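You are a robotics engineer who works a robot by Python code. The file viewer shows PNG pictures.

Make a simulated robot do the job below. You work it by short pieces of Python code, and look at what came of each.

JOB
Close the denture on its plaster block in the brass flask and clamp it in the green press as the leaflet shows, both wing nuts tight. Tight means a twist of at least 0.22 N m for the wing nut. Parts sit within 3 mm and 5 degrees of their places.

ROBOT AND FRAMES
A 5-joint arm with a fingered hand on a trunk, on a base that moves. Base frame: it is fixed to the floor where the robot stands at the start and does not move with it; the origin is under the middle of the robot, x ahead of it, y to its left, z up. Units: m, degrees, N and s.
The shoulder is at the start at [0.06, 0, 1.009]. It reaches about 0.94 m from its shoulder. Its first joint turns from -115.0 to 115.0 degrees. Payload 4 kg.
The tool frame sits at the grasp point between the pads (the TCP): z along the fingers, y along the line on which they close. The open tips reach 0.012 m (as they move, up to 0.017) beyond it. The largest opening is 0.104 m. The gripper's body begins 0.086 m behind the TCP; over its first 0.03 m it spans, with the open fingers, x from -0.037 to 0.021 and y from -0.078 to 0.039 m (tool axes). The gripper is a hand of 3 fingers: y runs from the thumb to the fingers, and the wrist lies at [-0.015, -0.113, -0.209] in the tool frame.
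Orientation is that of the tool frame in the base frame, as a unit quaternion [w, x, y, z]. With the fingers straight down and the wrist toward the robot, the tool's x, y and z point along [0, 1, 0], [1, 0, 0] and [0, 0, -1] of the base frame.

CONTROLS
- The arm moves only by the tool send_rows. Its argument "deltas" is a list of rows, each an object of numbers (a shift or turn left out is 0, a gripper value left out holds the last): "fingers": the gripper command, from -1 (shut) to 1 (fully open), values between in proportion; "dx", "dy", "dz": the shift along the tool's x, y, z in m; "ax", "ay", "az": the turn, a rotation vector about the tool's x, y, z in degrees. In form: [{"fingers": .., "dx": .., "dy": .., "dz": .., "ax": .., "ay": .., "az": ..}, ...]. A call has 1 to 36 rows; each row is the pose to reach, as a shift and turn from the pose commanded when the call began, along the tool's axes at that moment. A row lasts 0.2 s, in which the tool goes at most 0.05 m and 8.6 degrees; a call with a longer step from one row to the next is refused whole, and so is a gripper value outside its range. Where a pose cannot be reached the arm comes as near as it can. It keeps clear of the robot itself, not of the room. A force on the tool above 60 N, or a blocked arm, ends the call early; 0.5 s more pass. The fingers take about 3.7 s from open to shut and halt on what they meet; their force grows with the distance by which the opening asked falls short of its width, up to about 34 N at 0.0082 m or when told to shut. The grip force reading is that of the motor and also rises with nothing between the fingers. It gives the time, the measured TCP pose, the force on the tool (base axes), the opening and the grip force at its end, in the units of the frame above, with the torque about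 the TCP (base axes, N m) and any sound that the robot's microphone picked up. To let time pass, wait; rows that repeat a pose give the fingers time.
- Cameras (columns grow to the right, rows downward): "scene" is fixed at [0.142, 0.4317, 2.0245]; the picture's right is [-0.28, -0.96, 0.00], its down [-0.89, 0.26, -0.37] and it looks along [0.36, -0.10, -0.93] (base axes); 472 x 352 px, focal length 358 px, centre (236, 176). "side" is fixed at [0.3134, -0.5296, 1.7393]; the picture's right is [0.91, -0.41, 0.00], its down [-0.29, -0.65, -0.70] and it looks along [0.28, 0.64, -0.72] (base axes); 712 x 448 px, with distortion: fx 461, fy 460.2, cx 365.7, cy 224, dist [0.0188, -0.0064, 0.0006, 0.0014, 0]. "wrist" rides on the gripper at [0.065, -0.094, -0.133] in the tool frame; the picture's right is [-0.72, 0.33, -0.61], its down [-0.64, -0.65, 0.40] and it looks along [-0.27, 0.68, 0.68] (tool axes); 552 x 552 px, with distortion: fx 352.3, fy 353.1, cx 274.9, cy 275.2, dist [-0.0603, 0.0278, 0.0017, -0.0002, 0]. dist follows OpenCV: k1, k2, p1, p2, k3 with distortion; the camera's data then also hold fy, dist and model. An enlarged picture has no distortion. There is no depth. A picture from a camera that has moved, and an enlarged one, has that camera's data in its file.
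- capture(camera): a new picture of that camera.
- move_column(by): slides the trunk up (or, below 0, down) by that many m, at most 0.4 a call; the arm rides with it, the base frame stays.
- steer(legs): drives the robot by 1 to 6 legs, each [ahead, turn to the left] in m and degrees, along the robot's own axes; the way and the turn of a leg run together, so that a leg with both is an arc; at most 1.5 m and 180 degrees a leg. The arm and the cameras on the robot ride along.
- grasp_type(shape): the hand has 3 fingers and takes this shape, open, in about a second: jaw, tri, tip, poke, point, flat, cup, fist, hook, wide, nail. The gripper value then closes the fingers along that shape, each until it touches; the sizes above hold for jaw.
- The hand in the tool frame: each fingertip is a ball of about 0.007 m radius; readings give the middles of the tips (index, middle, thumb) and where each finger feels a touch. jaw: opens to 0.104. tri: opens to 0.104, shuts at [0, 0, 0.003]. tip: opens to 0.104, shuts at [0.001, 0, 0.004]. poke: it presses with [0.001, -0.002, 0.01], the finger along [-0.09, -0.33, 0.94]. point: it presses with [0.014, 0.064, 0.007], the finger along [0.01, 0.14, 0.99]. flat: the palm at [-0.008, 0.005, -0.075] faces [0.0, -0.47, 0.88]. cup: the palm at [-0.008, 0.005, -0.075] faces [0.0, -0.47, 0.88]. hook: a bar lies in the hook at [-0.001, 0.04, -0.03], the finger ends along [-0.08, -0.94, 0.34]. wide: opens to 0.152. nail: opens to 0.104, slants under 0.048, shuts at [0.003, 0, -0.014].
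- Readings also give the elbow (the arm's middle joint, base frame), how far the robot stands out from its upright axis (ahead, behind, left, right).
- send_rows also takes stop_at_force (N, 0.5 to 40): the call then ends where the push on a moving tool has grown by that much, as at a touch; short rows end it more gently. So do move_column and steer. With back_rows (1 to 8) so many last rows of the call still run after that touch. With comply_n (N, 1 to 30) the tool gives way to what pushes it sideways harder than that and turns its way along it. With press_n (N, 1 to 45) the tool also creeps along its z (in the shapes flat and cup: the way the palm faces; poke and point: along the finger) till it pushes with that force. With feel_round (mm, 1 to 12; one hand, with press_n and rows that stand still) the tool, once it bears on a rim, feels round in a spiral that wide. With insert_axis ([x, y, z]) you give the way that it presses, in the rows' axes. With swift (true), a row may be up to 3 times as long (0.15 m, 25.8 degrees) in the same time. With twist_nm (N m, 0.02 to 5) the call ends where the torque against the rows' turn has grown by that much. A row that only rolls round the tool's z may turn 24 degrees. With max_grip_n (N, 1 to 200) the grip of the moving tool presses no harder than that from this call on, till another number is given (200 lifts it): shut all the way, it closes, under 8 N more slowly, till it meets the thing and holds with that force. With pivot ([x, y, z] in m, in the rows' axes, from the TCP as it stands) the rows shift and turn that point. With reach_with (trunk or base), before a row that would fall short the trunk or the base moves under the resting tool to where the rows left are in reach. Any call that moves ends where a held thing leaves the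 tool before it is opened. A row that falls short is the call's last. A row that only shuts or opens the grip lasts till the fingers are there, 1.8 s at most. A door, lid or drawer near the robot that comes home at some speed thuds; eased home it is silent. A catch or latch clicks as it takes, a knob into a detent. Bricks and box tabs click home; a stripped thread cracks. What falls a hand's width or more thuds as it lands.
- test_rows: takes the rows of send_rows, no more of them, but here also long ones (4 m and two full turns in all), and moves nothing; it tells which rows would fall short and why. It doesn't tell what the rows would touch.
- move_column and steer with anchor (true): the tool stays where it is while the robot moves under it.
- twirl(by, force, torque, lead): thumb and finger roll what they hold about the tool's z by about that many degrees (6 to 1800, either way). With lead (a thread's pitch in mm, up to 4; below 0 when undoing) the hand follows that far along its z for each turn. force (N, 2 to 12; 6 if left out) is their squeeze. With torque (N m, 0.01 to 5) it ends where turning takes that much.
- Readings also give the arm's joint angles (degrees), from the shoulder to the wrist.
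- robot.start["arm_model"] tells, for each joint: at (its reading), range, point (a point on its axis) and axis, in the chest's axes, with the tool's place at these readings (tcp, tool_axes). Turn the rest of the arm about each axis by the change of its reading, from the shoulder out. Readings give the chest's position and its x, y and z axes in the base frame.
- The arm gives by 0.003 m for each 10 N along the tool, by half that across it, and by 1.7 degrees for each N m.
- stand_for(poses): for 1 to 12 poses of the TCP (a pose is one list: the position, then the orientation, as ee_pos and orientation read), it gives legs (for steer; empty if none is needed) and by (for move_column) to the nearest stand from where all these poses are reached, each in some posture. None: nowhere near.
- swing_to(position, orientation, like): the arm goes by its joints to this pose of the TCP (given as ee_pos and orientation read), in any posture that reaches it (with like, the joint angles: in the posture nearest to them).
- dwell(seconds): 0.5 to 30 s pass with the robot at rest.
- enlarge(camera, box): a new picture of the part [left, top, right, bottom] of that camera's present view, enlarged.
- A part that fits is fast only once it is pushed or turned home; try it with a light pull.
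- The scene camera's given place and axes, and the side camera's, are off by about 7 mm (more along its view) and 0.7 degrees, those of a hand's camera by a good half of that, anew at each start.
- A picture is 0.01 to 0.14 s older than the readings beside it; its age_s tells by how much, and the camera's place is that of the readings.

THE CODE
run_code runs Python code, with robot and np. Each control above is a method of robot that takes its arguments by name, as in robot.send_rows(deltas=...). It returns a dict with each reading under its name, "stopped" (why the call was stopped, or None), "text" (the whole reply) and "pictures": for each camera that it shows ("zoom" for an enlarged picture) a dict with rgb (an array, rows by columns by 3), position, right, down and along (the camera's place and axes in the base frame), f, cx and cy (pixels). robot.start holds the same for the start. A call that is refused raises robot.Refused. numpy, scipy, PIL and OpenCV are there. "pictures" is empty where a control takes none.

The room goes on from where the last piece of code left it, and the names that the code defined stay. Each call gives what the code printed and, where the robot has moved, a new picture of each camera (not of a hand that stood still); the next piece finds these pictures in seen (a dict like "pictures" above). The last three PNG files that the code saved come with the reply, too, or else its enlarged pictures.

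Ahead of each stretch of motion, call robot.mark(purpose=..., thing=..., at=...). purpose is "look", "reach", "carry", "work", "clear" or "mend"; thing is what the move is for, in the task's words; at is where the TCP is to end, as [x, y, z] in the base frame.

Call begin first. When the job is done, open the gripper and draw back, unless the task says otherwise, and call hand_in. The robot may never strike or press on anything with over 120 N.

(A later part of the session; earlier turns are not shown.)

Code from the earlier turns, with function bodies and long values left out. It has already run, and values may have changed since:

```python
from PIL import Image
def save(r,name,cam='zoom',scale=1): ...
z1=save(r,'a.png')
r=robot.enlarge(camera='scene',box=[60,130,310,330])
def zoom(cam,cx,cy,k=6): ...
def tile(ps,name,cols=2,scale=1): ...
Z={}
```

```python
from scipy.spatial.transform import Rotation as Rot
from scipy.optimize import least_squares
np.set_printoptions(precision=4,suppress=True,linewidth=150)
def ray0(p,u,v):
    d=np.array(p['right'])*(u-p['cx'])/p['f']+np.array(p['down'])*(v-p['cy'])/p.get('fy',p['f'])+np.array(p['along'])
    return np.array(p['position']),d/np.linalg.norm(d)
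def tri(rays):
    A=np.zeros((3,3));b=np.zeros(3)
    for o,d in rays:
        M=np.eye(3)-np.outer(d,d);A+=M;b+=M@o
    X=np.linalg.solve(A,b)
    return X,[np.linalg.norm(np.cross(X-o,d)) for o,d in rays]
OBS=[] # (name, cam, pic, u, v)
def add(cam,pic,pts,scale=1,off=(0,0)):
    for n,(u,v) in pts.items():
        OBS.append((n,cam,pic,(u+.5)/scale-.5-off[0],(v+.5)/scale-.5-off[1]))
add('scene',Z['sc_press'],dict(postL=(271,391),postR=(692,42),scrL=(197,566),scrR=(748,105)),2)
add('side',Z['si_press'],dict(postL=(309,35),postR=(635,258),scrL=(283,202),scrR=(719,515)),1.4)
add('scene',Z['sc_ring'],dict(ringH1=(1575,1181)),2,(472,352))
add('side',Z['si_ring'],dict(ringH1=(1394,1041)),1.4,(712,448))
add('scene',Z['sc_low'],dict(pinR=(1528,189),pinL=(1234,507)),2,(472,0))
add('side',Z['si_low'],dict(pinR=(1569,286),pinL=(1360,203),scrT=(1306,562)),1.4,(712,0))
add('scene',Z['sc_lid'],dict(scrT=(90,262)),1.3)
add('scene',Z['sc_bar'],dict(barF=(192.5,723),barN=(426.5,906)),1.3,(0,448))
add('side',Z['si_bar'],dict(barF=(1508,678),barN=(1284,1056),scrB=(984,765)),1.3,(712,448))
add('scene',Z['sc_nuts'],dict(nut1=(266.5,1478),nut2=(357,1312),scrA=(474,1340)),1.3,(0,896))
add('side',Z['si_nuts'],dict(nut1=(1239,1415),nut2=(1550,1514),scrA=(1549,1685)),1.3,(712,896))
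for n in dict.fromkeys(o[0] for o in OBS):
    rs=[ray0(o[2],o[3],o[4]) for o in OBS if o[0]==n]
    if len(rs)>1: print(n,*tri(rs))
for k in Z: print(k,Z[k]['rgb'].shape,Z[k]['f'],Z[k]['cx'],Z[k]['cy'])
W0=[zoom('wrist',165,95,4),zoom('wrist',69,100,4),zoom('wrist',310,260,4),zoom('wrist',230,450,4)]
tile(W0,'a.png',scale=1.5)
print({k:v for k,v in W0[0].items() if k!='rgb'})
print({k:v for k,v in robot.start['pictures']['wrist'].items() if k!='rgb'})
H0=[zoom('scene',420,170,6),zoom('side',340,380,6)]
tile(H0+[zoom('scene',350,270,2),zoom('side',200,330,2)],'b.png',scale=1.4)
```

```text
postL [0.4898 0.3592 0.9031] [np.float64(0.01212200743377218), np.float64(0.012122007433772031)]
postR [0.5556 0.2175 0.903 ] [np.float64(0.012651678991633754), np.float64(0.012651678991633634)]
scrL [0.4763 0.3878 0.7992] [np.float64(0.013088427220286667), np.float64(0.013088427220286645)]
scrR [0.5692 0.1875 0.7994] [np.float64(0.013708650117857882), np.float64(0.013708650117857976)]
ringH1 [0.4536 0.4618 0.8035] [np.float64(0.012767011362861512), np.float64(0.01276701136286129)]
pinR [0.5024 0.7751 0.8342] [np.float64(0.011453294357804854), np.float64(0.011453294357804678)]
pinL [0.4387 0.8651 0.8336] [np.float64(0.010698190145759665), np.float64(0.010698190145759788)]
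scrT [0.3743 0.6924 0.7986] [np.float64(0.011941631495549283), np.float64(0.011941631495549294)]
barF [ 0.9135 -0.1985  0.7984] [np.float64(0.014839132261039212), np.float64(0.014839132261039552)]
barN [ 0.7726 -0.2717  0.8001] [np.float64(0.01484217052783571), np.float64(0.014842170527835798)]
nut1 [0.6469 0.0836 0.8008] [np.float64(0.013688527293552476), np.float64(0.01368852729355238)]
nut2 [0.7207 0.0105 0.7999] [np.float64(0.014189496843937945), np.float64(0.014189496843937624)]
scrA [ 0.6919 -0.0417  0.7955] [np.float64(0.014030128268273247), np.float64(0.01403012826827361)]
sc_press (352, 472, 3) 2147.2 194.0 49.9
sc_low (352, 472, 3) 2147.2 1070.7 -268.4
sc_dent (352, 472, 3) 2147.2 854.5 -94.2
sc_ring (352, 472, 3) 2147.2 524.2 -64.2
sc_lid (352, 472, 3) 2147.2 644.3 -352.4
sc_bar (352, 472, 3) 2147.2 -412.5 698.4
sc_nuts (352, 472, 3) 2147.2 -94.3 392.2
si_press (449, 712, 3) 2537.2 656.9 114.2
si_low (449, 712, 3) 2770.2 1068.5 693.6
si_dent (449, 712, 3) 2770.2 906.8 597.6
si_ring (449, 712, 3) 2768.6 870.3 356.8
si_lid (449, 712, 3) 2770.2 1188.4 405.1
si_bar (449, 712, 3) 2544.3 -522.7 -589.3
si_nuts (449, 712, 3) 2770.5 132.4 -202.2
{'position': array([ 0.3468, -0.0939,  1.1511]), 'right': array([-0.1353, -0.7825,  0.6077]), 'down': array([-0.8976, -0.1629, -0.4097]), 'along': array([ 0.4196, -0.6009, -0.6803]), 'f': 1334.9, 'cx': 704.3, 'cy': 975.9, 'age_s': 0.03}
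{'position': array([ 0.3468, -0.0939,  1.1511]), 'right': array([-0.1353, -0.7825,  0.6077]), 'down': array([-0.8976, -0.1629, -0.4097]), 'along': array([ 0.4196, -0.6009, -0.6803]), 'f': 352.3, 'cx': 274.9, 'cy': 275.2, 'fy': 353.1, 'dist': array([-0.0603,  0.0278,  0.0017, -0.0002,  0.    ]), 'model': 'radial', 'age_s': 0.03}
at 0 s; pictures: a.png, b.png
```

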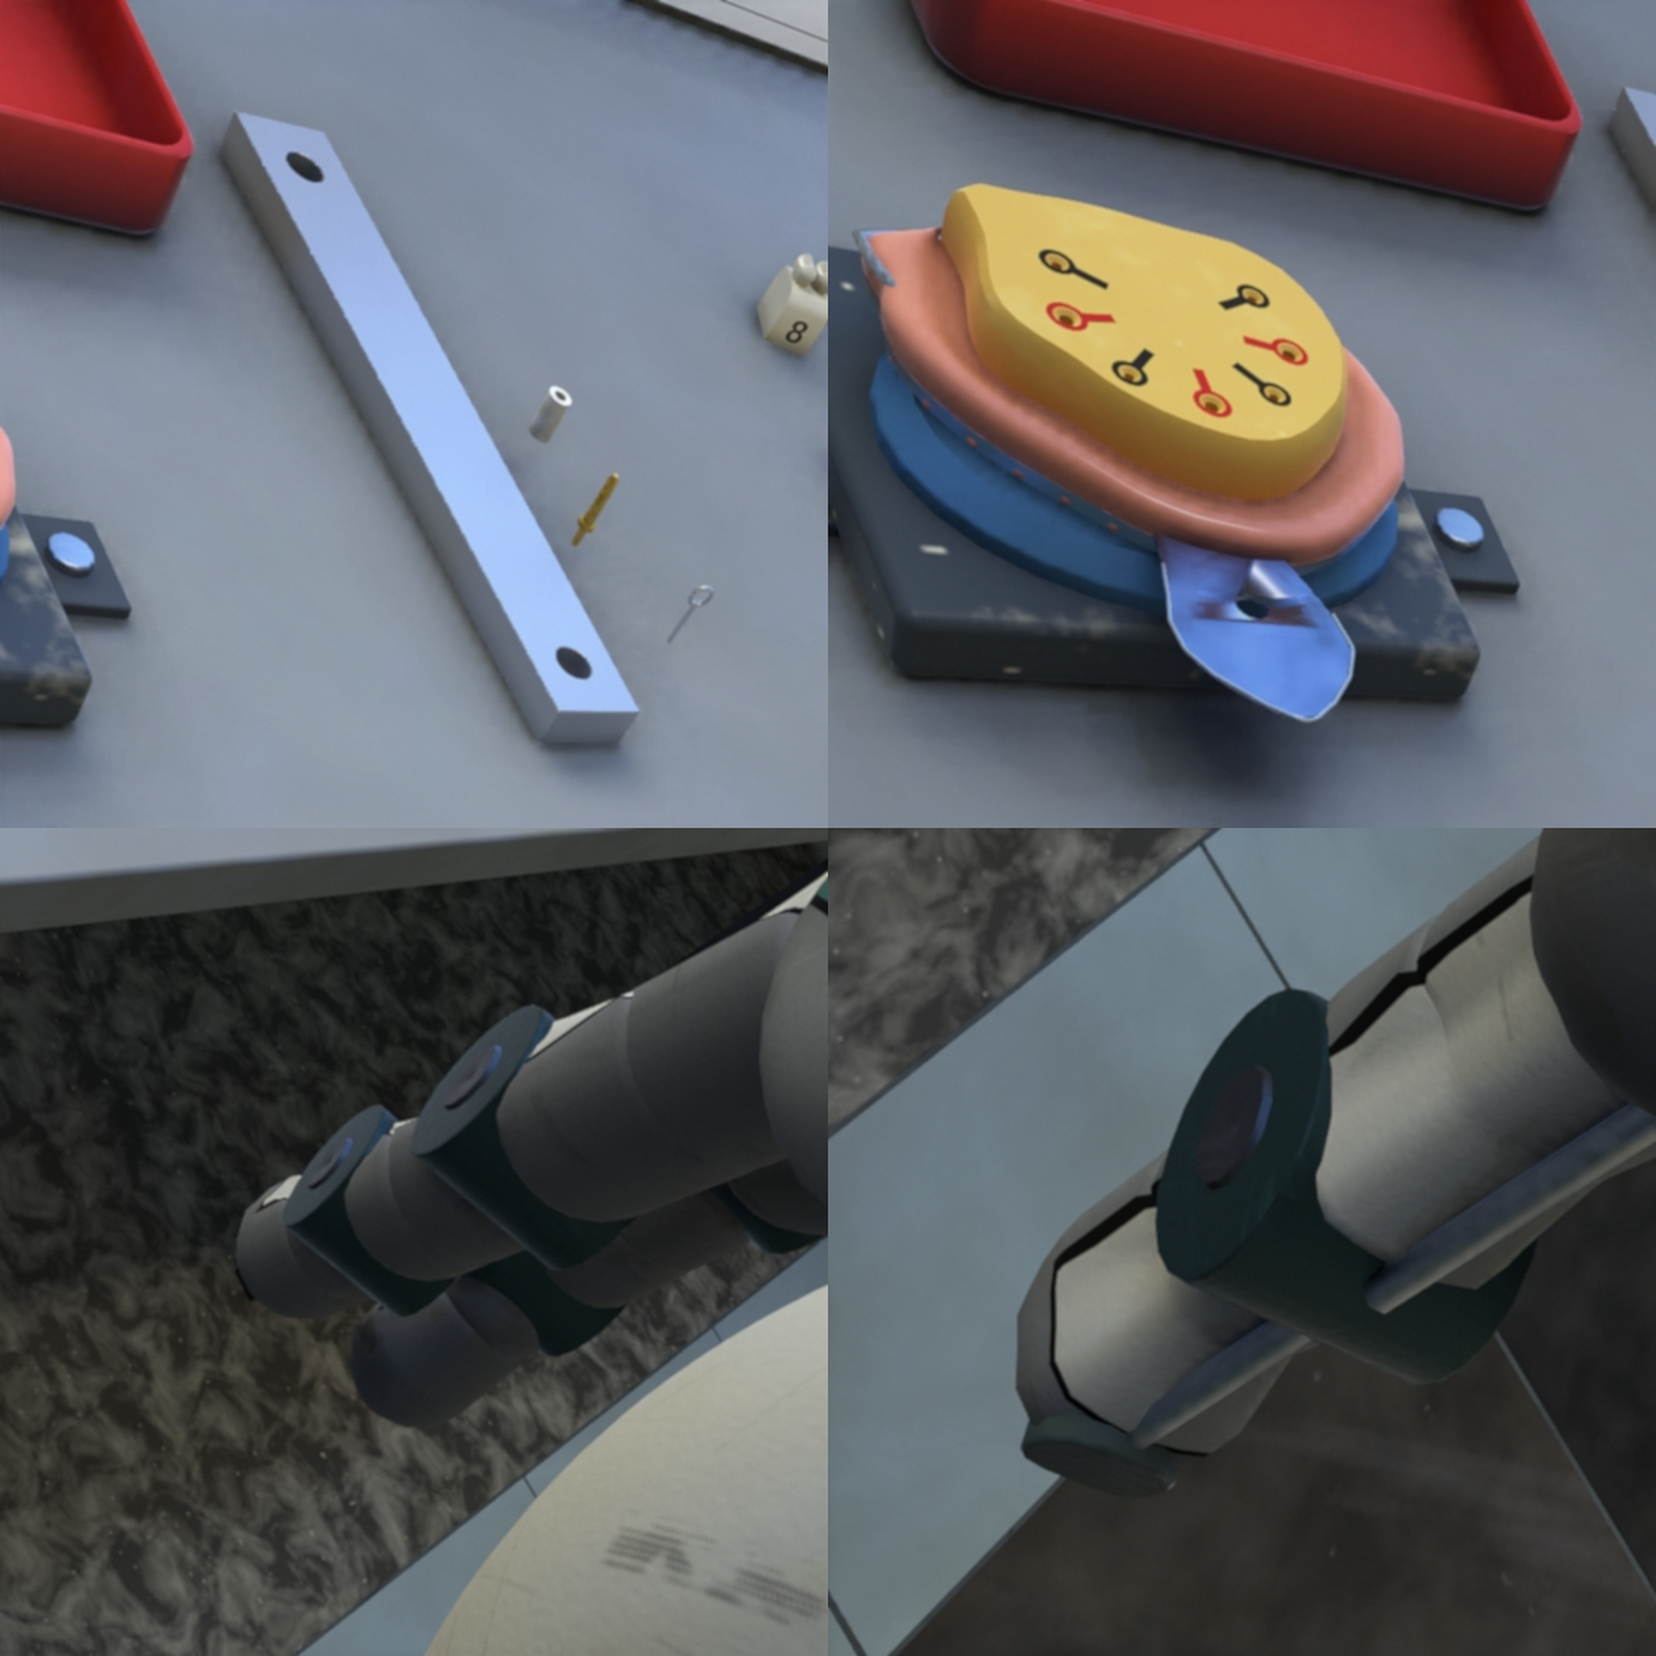

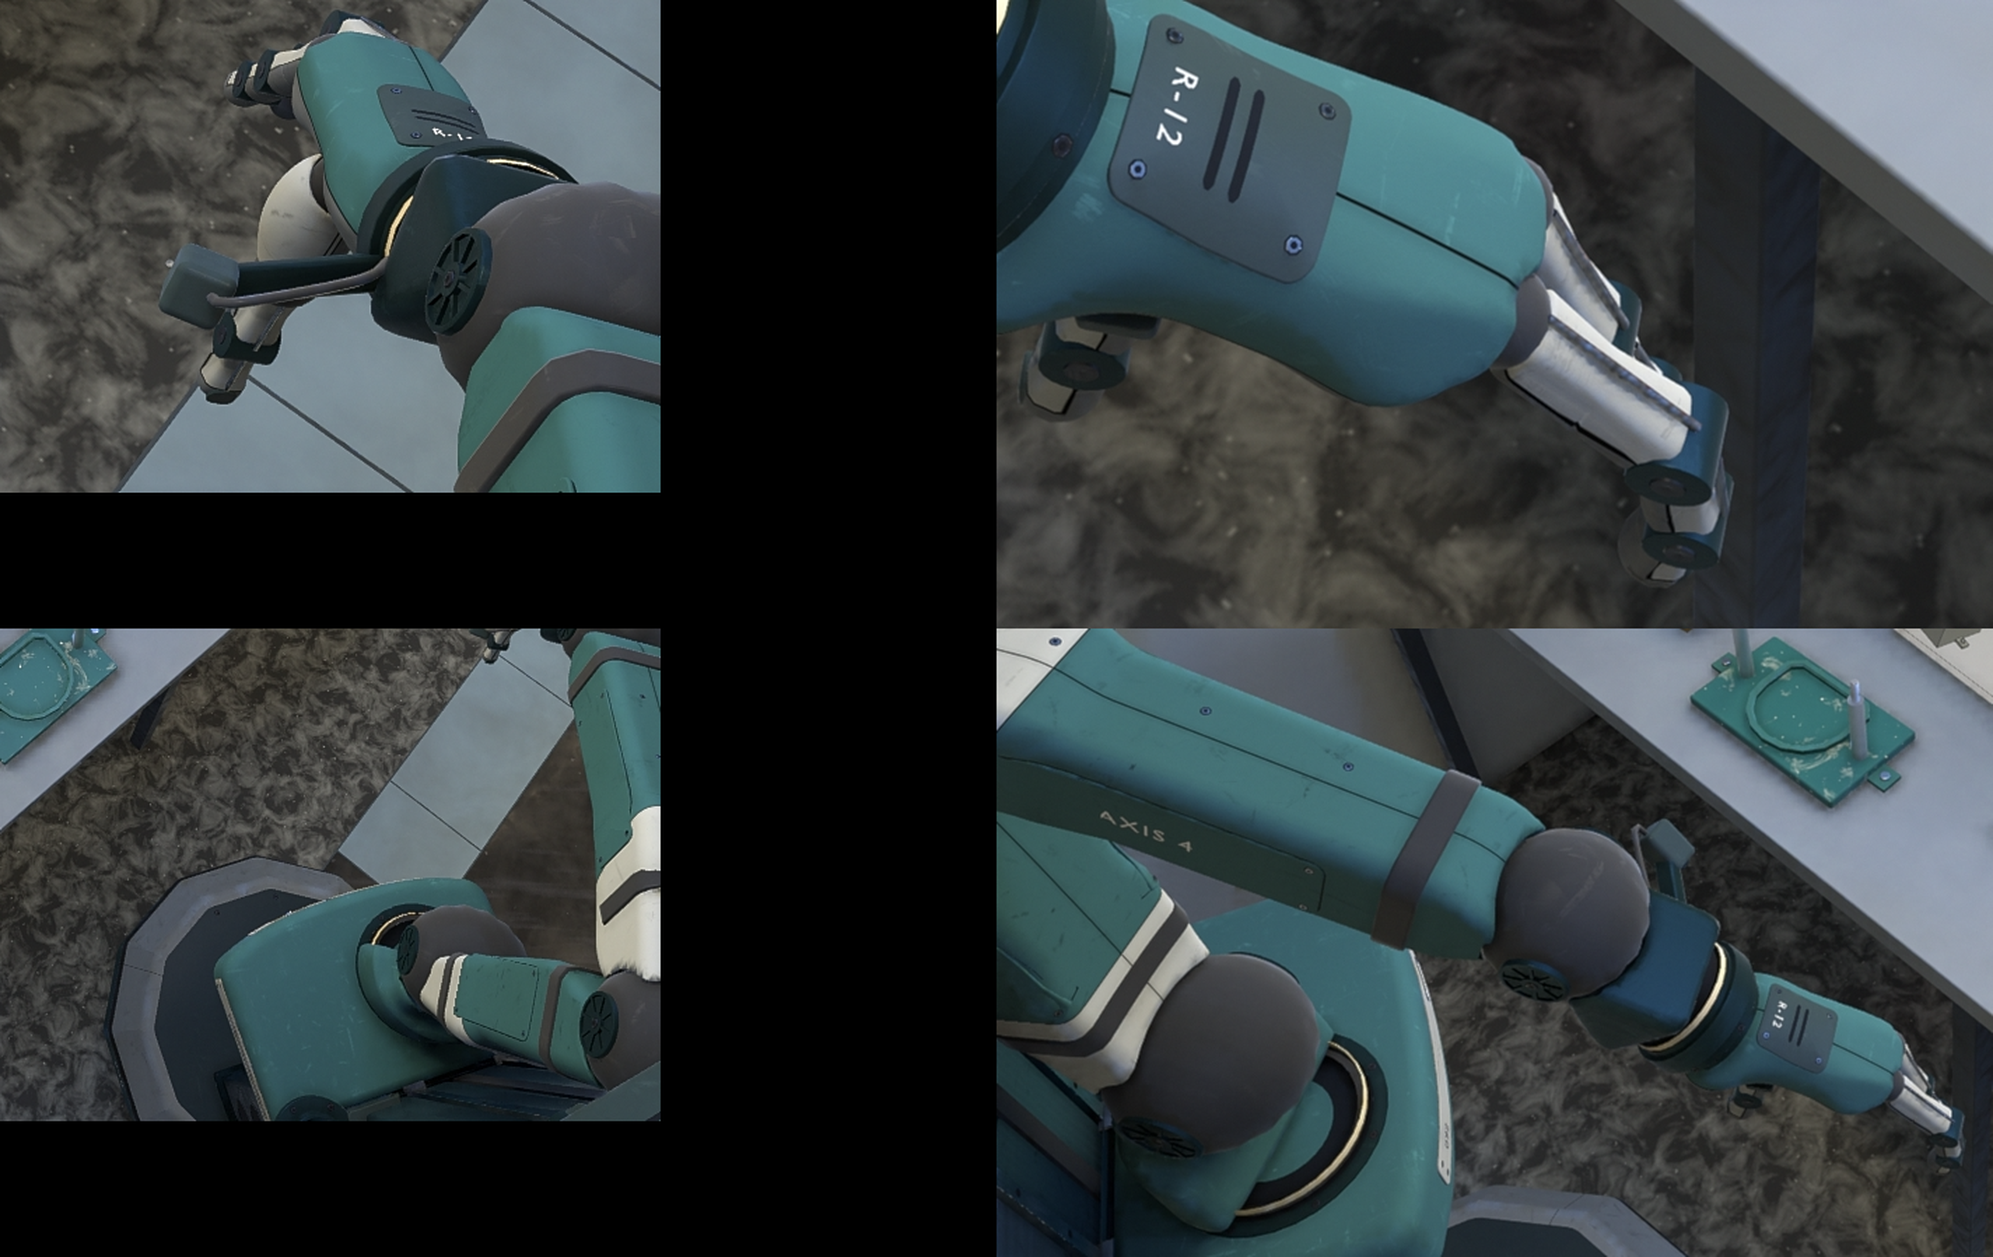

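```python
def qR(q): return Rot.from_quat([q[1],q[2],q[3],q[0]]).as_matrix()
def Rq(R):
    q=Rot.from_matrix(R).as_quat(); return [float(q[3]),float(q[0]),float(q[1]),float(q[2])]
S=robot.start
add('wrist',W0[0],dict(barF=(304,167),barN=(573.5,662),scrB=(71,551)),1.5)
add('wrist',W0[2],dict(idx0=(304,1251),mid0=(418,1360)),1.5,(0,552))
add('side',H0[1],dict(mid0=(1658,547),thb0=(1063,380)),1.4,(712,0))
add('scene',H0[0],dict(thb0=(221,383),idx0=(247,82)),1.4)
KNOWN={}
for n,t in zip(['idx0','mid0','thb0'],S['fingertips']): KNOWN[n]=(np.array(S['ee_pos'])+qR(S['orientation'])@np.array(t),0.001)
SAMEZ=[['scrL','scrR','scrT','scrA','scrB'],['postL','postR'],['barF','barN'],['nut1','nut2'],['pinL','pinR']]
CAL={c:np.zeros(6) for c in['scene','side','wrist']}
def campose(cam,p,cal=None):
    c=(cal or CAL)[cam]
    R=np.array([p['right'],p['down'],p['along']]).T
    o=np.array(p['position'])
    if 'dpose' in p:
        o=o+p['dpose'][:3]; R=Rot.from_rotvec(p['dpose'][3:]).as_matrix()@R
    return o+R@c[:3],R@Rot.from_rotvec(c[3:]).as_matrix()
def proj(cam,p,X,cal=None):
    o,R=campose(cam,p,cal); Y=(np.asarray(X)-o)@R
    return np.stack([p['cx']+p['f']*Y[...,0]/Y[...,2],p['cy']+p.get('fy',p['f'])*Y[...,1]/Y[...,2]],-1)
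def ray(cam,p,u,v):
    o,R=campose(cam,p); d=R@np.array([(u-p['cx'])/p['f'],(v-p['cy'])/p.get('fy',p['f']),1]); return o,d/np.linalg.norm(d)
def onz(cam,p,u,v,z,scale=1,off=(0,0)):
    o,d=ray(cam,p,(u+.5)/scale-.5-off[0],(v+.5)/scale-.5-off[1]); return o+d*(z-o[2])/d[2]
def BA(verbose=True):
    names=[n for n in dict.fromkeys(o[0] for o in OBS) if sum(o[0]==n for o in OBS)>1 or n in KNOWN]
    X0=[KNOWN[n][0] if n in KNOWN else tri([ray0(o[2],o[3],o[4]) for o in OBS if o[0]==n])[0] for n in names]
    obs=[o for o in OBS if o[0] in names]
    def un(x): return {c:x[6*i:6*i+6] for i,c in enumerate(['scene','side','wrist'])},{n:x[18+3*i:21+3*i] for i,n in enumerate(names)}
    def res(x):
        cal,P=un(x); r=[]
        for n,c,p,u,v in obs:
            dist=np.linalg.norm(P[n]-p['position'])
            r+=list((proj(c,p,P[n],cal)-[u,v])*dist/p['f']/0.0005)
        for c in cal:
            k=0.55 if c=='wrist' else 1
            r+=list(cal[c][:3]/(np.array([.005,.005,.008])*k))+list(cal[c][3:]/(np.radians(.5)*k))
        for n,(X,s) in KNOWN.items():
            if n in P: r+=list((P[n]-X)/s)
        for g in SAMEZ:
            g=[n for n in g if n in P]
            for n in g[1:]: r.append((P[n][2]-P[g[0]][2])/0.0002)
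        return np.array(r)
    s=least_squares(res,np.r_[np.zeros(18),np.ravel(X0)],x_scale=0.001)
    cal,P=un(s.x); CAL.update(cal)
    sd=np.sqrt(np.diag(np.linalg.inv(s.jac.T@s.jac)))
    if verbose:
        for c in cal: print(c,cal[c][:3]*1000,np.degrees(cal[c][3:]))
        for i,n in enumerate(names): print(n,P[n],(sd[18+3*i:21+3*i]*1000).round(1),[round(float(np.linalg.norm(s.fun[2*j:2*j+2]))*.5,1) for j,o in enumerate(obs) if o[0]==n])
    return P
P=BA()
```

```text
scene [0.4612 3.3799 4.5824] [-0.4515  0.3387  0.4483]
side [-3.0675 -2.5702  9.3328] [ 0.4259  0.3413 -0.1375]
wrist [-0.8347 -1.1599 -0.83  ] [-0.0023 -0.1481 -0.1905]
postL [0.4857 0.3577 0.9117] [2.3 2.8 1.5] [0.1, 0.1]
postR [0.5496 0.217  0.9118] [1.9 2.2 1.4] [0.1, 0.1]
scrL [0.4726 0.3863 0.809 ] [2.5 3.1 1.8] [0.3, 0.3]
scrR [0.563  0.1876 0.8091] [2.  2.2 1.8] [0.4, 0.4]
ringH1 [0.4506 0.4596 0.8135] [2.7 3.4 2. ] [0.3, 0.2]
pinR [0.5003 0.7678 0.8456] [3.8 5.1 2.5] [0.1, 0.2]
pinL [0.4379 0.8569 0.8456] [4.  5.7 2.5] [0.4, 0.5]
scrT [0.3736 0.6881 0.809 ] [3.4 4.7 1.9] [0.2, 0.2]
barF [ 0.8958 -0.1953  0.8147] [2.8 2.  2.1] [0.1, 0.2, 0.2]
barN [ 0.7582 -0.2665  0.8147] [2.1 1.7 2.1] [0.1, 0.0, 0.2]
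scrB [ 0.7326 -0.1519  0.809 ] [2.  1.7 1.8] [0.2, 0.2]
nut1 [0.6383 0.0842 0.8124] [2.  1.9 1.9] [0.2, 0.2]
nut2 [0.7101 0.0114 0.8124] [2.1 1.8 1.9] [0.0, 0.0]
scrA [ 0.6811 -0.0398  0.809 ] [1.9 1.6 1.8] [0.6, 0.5]
idx0 [ 0.4435 -0.2267  1.0165] [0.7 0.8 0.8] [0.4, 0.8]
mid0 [ 0.4331 -0.2401  1.0162] [0.7 0.7 0.8] [0.2, 0.3]
thb0 [ 0.3405 -0.164   1.0168] [0.7 0.7 0.8] [0.6, 0.9]
at 0 s; pictures: none, as the robot has not moved
```

```python
def T2(a,b):
    rs=[]
    for cam,p,u,v,sc,off in (a,b):
        rs.append(ray(cam,p,(u+.5)/sc-.5-off[0],(v+.5)/sc-.5-off[1]))
    X,e=tri(rs); return X,round(e[0]*2000,1)
C=(P['postL']+P['postR'])/2; U=(P['postR']-P['postL']);U[2]=0;print('span',np.linalg.norm(U));U/=np.linalg.norm(U);V=np.cross([0,0,1],U)
print(C,U,V,np.degrees(np.arctan2(V[1],V[0])))
def uv(X): X=np.asarray(X); return np.array([(X-C)@U,(X-C)@V,X[2]])
sp=lambda u,v:('scene',Z['sc_press'],u,v,2,(0,0)); ip=lambda u,v:('side',Z['si_press'],u,v,1.4,(0,0))
for n,a,b in [('speck',(428,262),(547,305)),('speck2',(577,388),(419,357)),('rimBLo',(263,296),(503,198)),('rimBLo2',(259,355),(452,201)),('shoulderL',(273,416),(317,83)),('shoulderR',(687,74),(638,306)),('tabcorner',(148,563),(291,179)),('tabcornerR',(795,117),(717,556))]:
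    X,e=T2(sp(*a),ip(*b)); print(n,uv(X),e)
sl=lambda u,v:('scene',Z['sc_low'],u,v,2,(472,0)); il=lambda u,v:('side',Z['si_low'],u,v,1.4,(712,0))
for n,a,b in [('lowc1',(1575,303),(1503,347)),('lowc2',(1576,256),(1536,343)),('lug',(1590,207),(1577,338)),('lug2',(1544,166),(1607,316))]:
    X,e=T2(sl(*a),il(*b)); print(n,uv(X),e)
sd_=lambda u,v:('scene',Z['sc_dent'],u,v,2,(0,352))
for n,a,b in [('d1',(355,944),(1812,377)),('d2',(371,928),(1825,381)),('d3',(360,1193),(1620,405)),('d4',(377,1206),(1612,414))]:
    X,e=T2(sd_(*a),il(*b)); print(n,uv(X),e)
sr=lambda u,v:('scene',Z['sc_ring'],u,v,2,(472,352)); ir=lambda u,v:('side',Z['si_ring'],u,v,1.4,(712,449))
for n,a,b in [('r1',(1596,1064),(1474,1007)),('r2',(1595,1104),(1438,1008)),('r3',(1402,885),(1630,879)),('r4',(1360,887),(1626,857))]:
    X,e=T2(sr(*a),ir(*b)); print(n,uv(X),e)
sL=lambda u,v:('scene',Z['sc_lid'],u,v,1.3,(0,0)); iL=lambda u,v:('side',Z['si_lid'],u,v,1.3,(712,0))
for n,a,b in [('k1',(299,164),(1446,250)),('k2',(263,206),(1403,233)),('k3',(329,261),(1331,288)),('k4',(364,218),(1376,308)),('l1',(327,350),(1248,317)),('l2',(351,348),(1245,337))]:
    X,e=T2(sL(*a),iL(*b)); print(n,uv(X),e)
SC=S['pictures']['scene']; SI=robot.enlarge(camera='side',box=[0,0,712,448])['pictures']['zoom']
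print({k:v for k,v in SI.items() if k!='rgb'})
for u,v in [(944,437),(640,700)]: print('edge',uv(onz('scene',Z['sc_press'],u,v,0.802,2)))
import cv2
def ortho(cam,p,z,u0,u1,v0,v1,res,grid=0.1):
    us=np.arange(u0,u1,res);vs=np.arange(v1,v0,-res)
    uu,vv=np.meshgrid(us,vs); X=C*[1,1,0]+uu[...,None]*U+vv[...,None]*V+[0,0,z]
    px=proj(cam,p,X).astype(np.float32)
    im=cv2.remap(p['rgb'],px[...,0],px[...,1],cv2.INTER_CUBIC).copy()
    if grid:
        ov=im.copy()
        for g in np.arange(np.ceil(u0/grid)*grid,u1,grid):
            x=int(round((g-u0)/res));cv2.line(ov,(x,0),(x,im.shape[0]),(255,255,0),1);cv2.putText(im,'%g'%round(g,3),(x+2,12),0,.4,(255,0,0));cv2.putText(ov,'%g'%round(g,3),(x+2,12),0,.4,(255,0,0))
        for g in np.arange(np.ceil(v0/grid)*grid,v1,grid):
            y=int(round((v1-g)/res));cv2.line(ov,(0,y),(im.shape[1],y),(255,255,0),1);cv2.putText(im,'%g'%round(g,3),(2,y-2),0,.4,(255,0,0));cv2.putText(ov,'%g'%round(g,3),(2,y-2),0,.4,(255,0,0))
        im=cv2.addWeighted(im,.7,ov,.3,0)
    return im
SCz=robot.enlarge(camera='scene',box=[0,0,472,352])['pictures']['zoom']
tile([ortho('scene',SCz,0.802,-1.3,1.3,-0.4,0.6,0.0015),ortho('side',SI,0.802,-1.3,1.3,-0.4,0.6,0.0015)],'a.png',cols=1)
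tile([ortho('scene',SCz,0.0,-1.8,1.8,-1.4,0.6,0.003,.2),ortho('side',SI,0.0,-1.8,1.8,-1.4,0.6,0.003,.2)],'b.png',cols=1)
tile([SI,SCz],'c.png',cols=1,scale=2)
print(uv([0,0,0]))
```

```text
span 0.15451525612337247
[0.5177 0.2873 0.9117] [ 0.4139 -0.9103  0.    ] [ 0.9103  0.4139 -0.    ] 24.4472362901374
speck [0.0024 0.0247 0.8146] 0.2
speck2 [ 0.0041 -0.0367  0.8387] 3.9
rimBLo [-0.0426  0.0473  0.8201] 0.0
rimBLo2 [-0.0553  0.0342  0.8198] 0.0
shoulderL [-0.0773  0.0001  0.889 ] 0.1
shoulderR [ 0.0771 -0.0003  0.8891] 0.3
tabcorner [-0.1183  0.0111  0.8056] 0.3
tabcornerR [ 0.119  -0.0115  0.8062] 0.2
lowc1 [-0.4551  0.155   0.8268] 0.0
lowc2 [-0.4476  0.1655  0.8268] 0.5
lug [-0.4363  0.1753  0.8284] 2.6
lug2 [-0.4397  0.1933  0.8278] 1.9
d1 [-0.3553  0.2259  0.8227] 0.1
d2 [-0.349   0.2268  0.8232] 0.6
d3 [-0.3958  0.1642  0.8236] 0.5
d4 [-0.3943  0.1586  0.823 ] 0.1
r1 [-0.1603  0.028   0.8327] 0.0
r2 [-0.168   0.0189  0.8337] 0.1
r3 [-0.1687  0.1062  0.8333] 0.8
r4 [-0.1783  0.1134  0.8334] 0.2
k1 [-0.3324  0.0062  0.8252] 1.5
k2 [-0.3545  0.0024  0.8237] 1.1
k3 [-0.3475 -0.0349  0.8246] 0.6
k4 [-0.3258 -0.0304  0.8244] 0.4
l1 [-0.3707 -0.0601  0.8124] 0.5
l2 [-0.3629 -0.0665  0.8116] 0.7
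{'position': array([ 0.3134, -0.5296,  1.7393]), 'right': array([ 0.9143, -0.4051,  0.    ]), 'down': array([-0.2901, -0.6547, -0.698 ]), 'along': array([ 0.2828,  0.6381, -0.7161]), 'f': 463.0, 'cx': 365.3, 'cy': 224.6, 'age_s': 0.049}
edge [ 0.0839 -0.1136  0.802 ]
edge [-0.0372 -0.1129  0.802 ]
[ 0.0473 -0.5902  0.    ]
at 0 s; pictures: a.png, b.png, c.png
```

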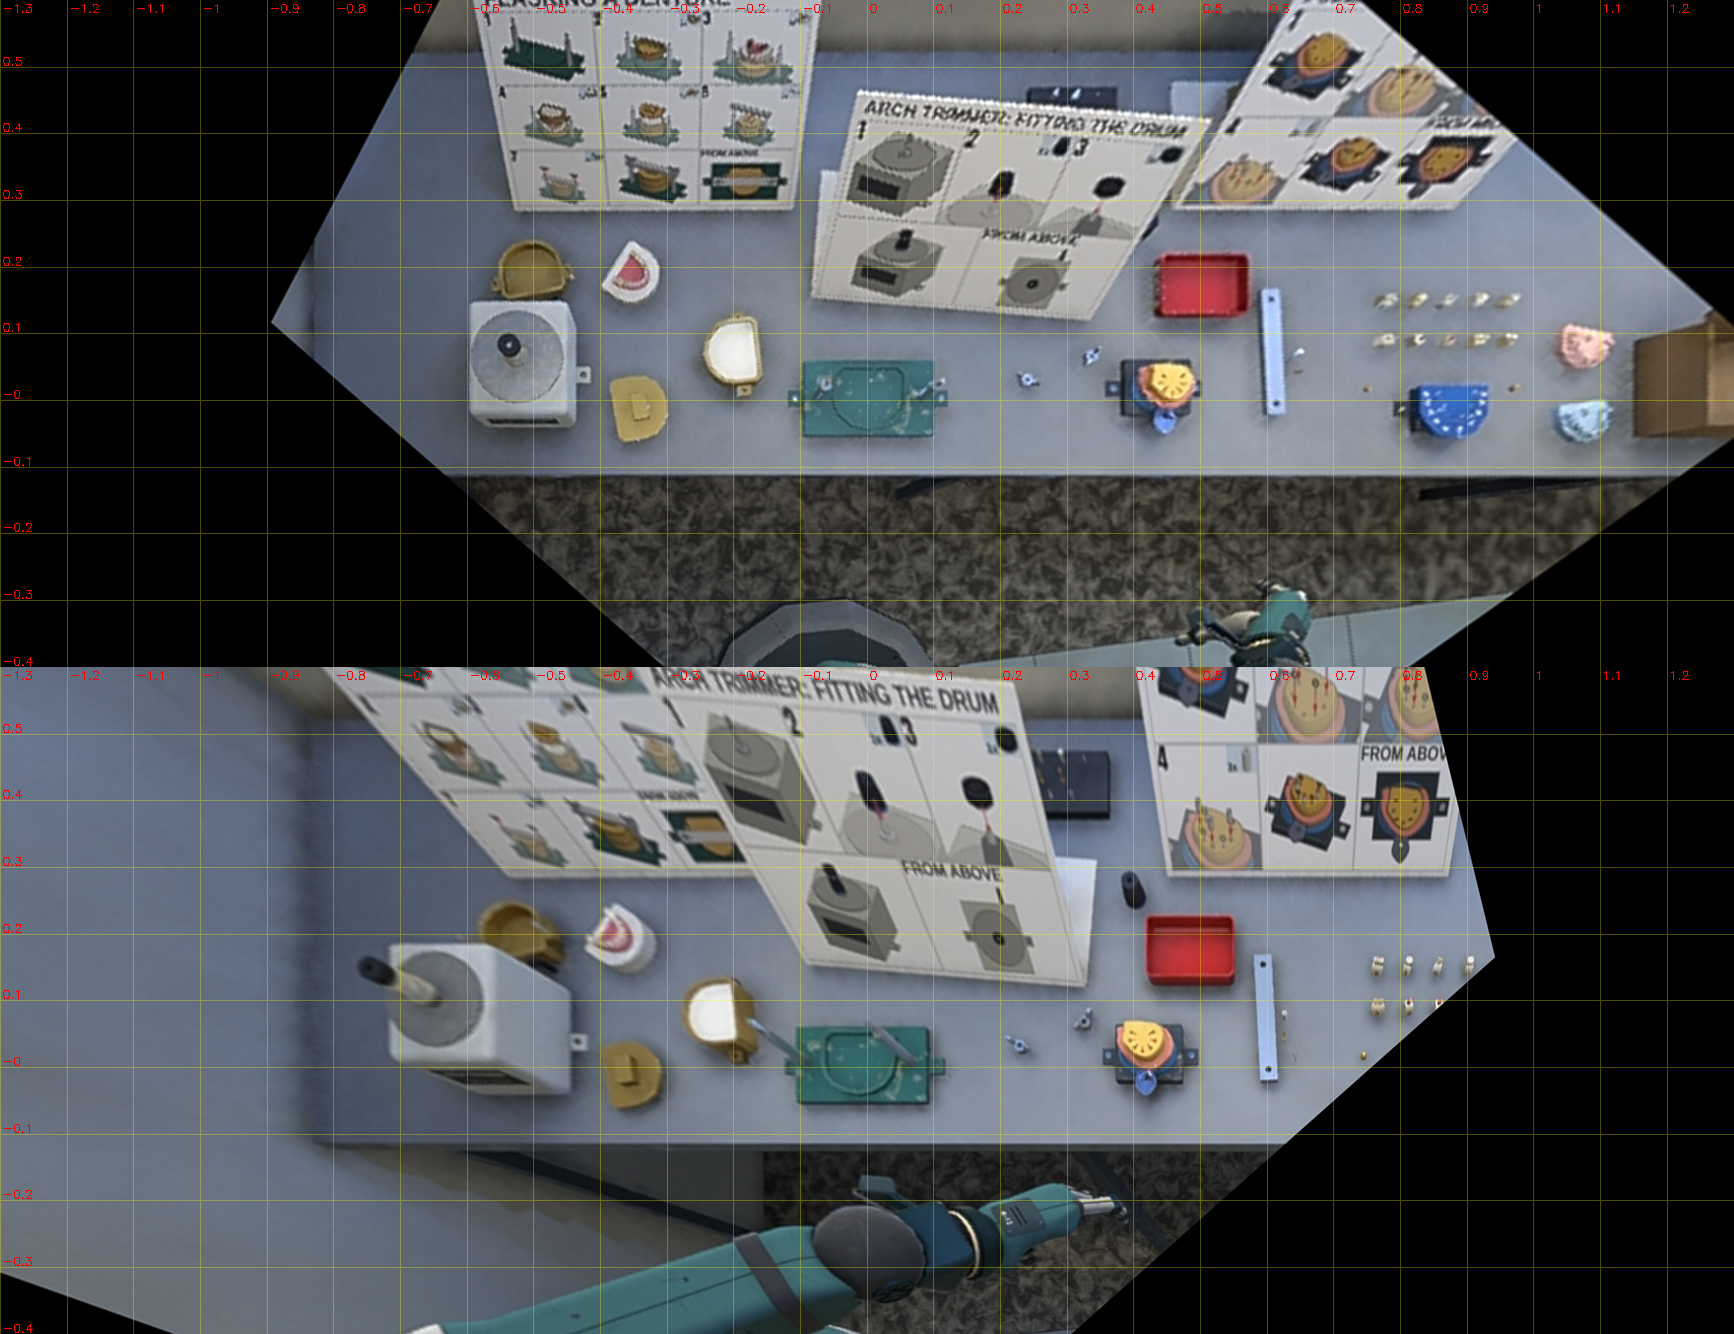

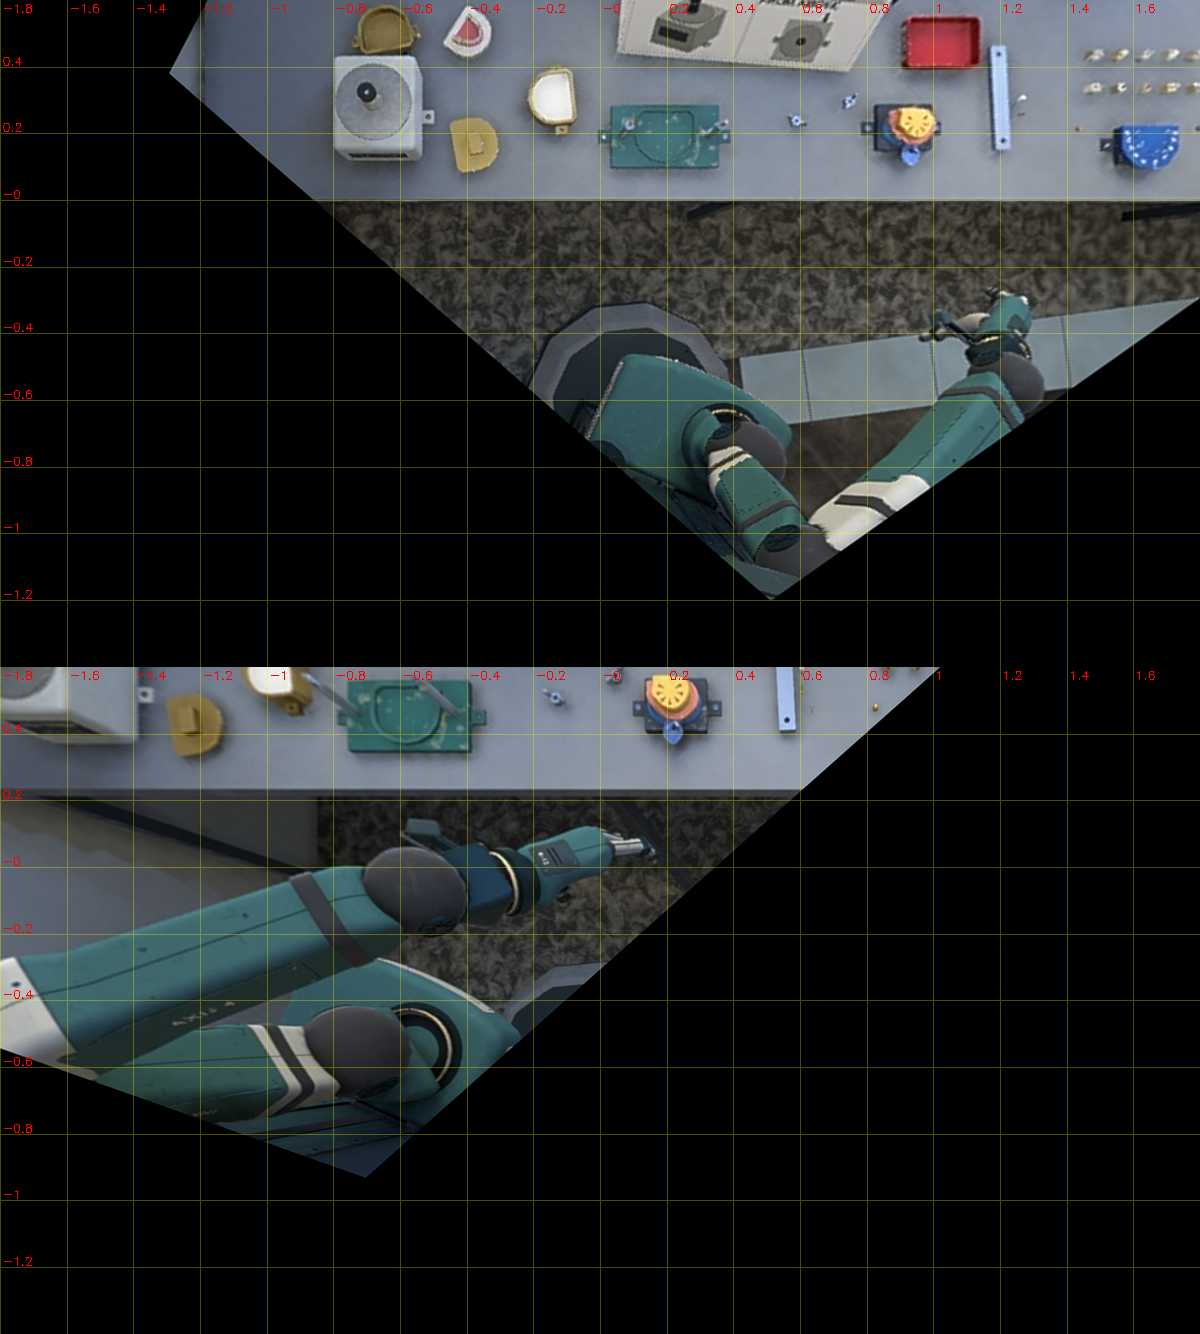

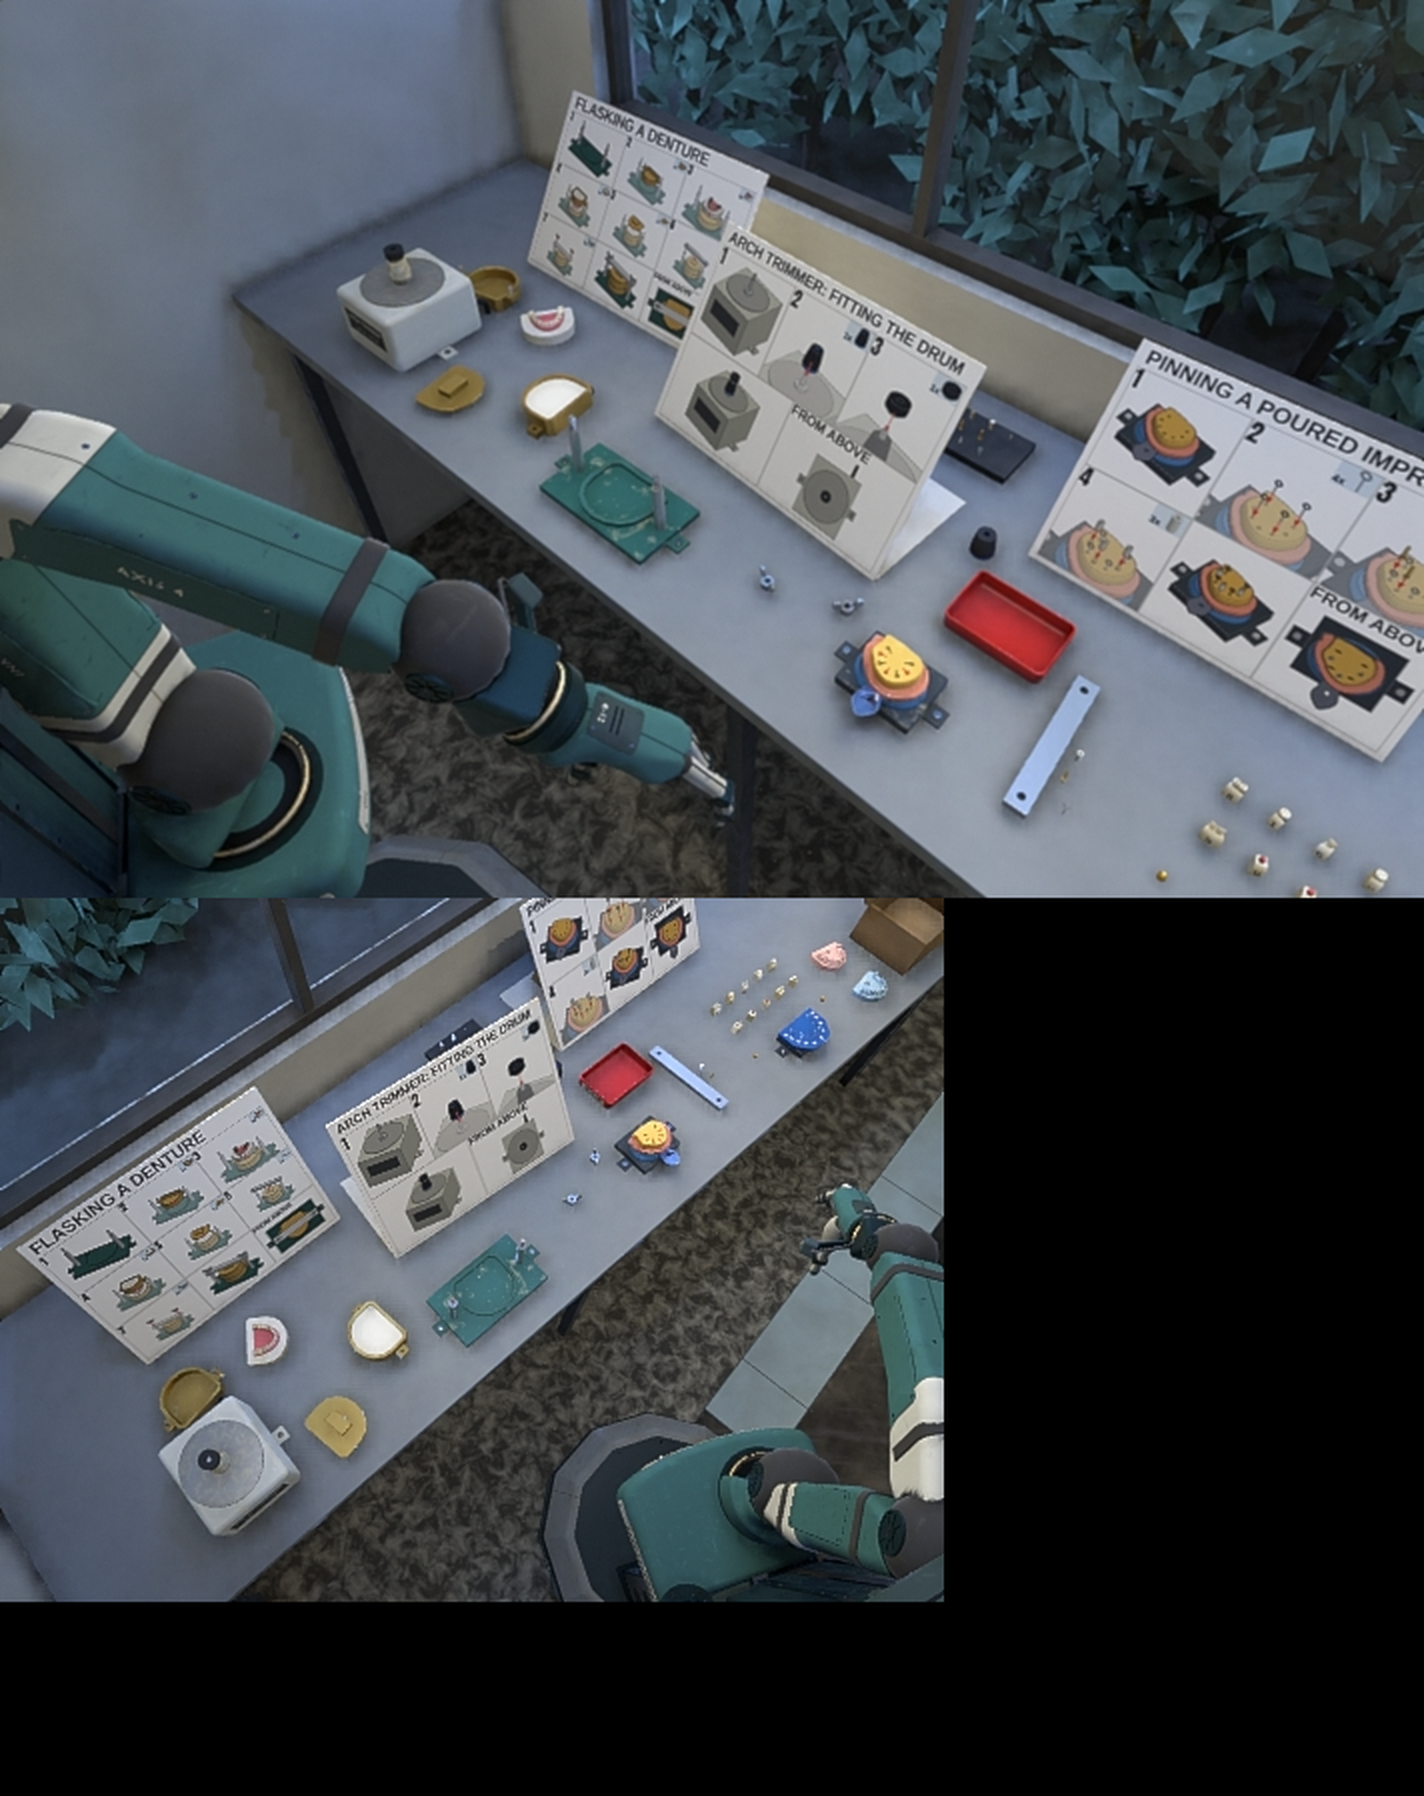

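```python
def oz(key,z,cu,cv,h=0.07,res=0.0002):
    return ortho('scene' if key.startswith('sc') else 'side',Z[key],z,cu-h,cu+h,cv-h,cv+h,res,0.01)
tile([oz('sc_press',0.820,0,0),oz('sc_low',0.827,-0.495,0.19),oz('sc_dent',0.823,-0.355,0.185),oz('sc_ring',0.833,-0.2,0.065)],'a.png')
tile([oz('sc_lid',0.812,-0.34,-0.015),oz('sc_lid',0.8245,-0.34,-0.015),oz('si_nuts',0.8124,0.28,0.05),oz('si_bar',0.8147,0.595,0.07,0.105,0.0003)],'b.png')
a=lambda u,v:('scene',SCz,u,v,2,(0,449)); b=lambda u,v:('side',SI,u,v,2,(0,0))
for n,p,q in [('L1 tl',(17,1243),(574,91)),('L1 tr',(255,1087),(768,173)),('L1 bl',(149,1363),(527,259)),('L2 tl',(326,1126),(729,224)),('L2 tr',(538,998),(985,363)),('L2 bl',(397,1258),(655,412)),('L2 br',(575,1141),(872,578)),('drum',(208,1459),(393,247)),('L3 bl',(558,1049),(1030,555)),('red',(630,1044),(1076,627))]:
    X,e=T2(a(*p),b(*q)); print(n,uv(X),e)
Z['sc_trim']=zoom('scene',110,278,4);Z['si_trim']=zoom('side',212,150,6)
tile([Z['sc_trim'],Z['si_trim']],'c.png',scale=1.4)
```

```text
L1 tl [-0.5231  0.4291  1.0687] 8.6
L1 tr [-0.1136  0.4294  1.0682] 1.7
L1 bl [-0.5224  0.2772  0.8168] 1.1
L2 tl [-0.072   0.3008  1.0622] 2.7
L2 tr [0.3395 0.2638 1.0703] 2.3
L2 bl [-0.0838  0.1512  0.8114] 0.5
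L2 br [0.3276 0.114  0.8127] 3.4
drum [-0.5039  0.0346  0.9656] 0.2
L3 bl [0.4544 0.2909 0.8026] 6.2
red [0.5518 0.1922 0.841 ] 4.9
at 0 s; pictures: a.png, b.png, c.png
```

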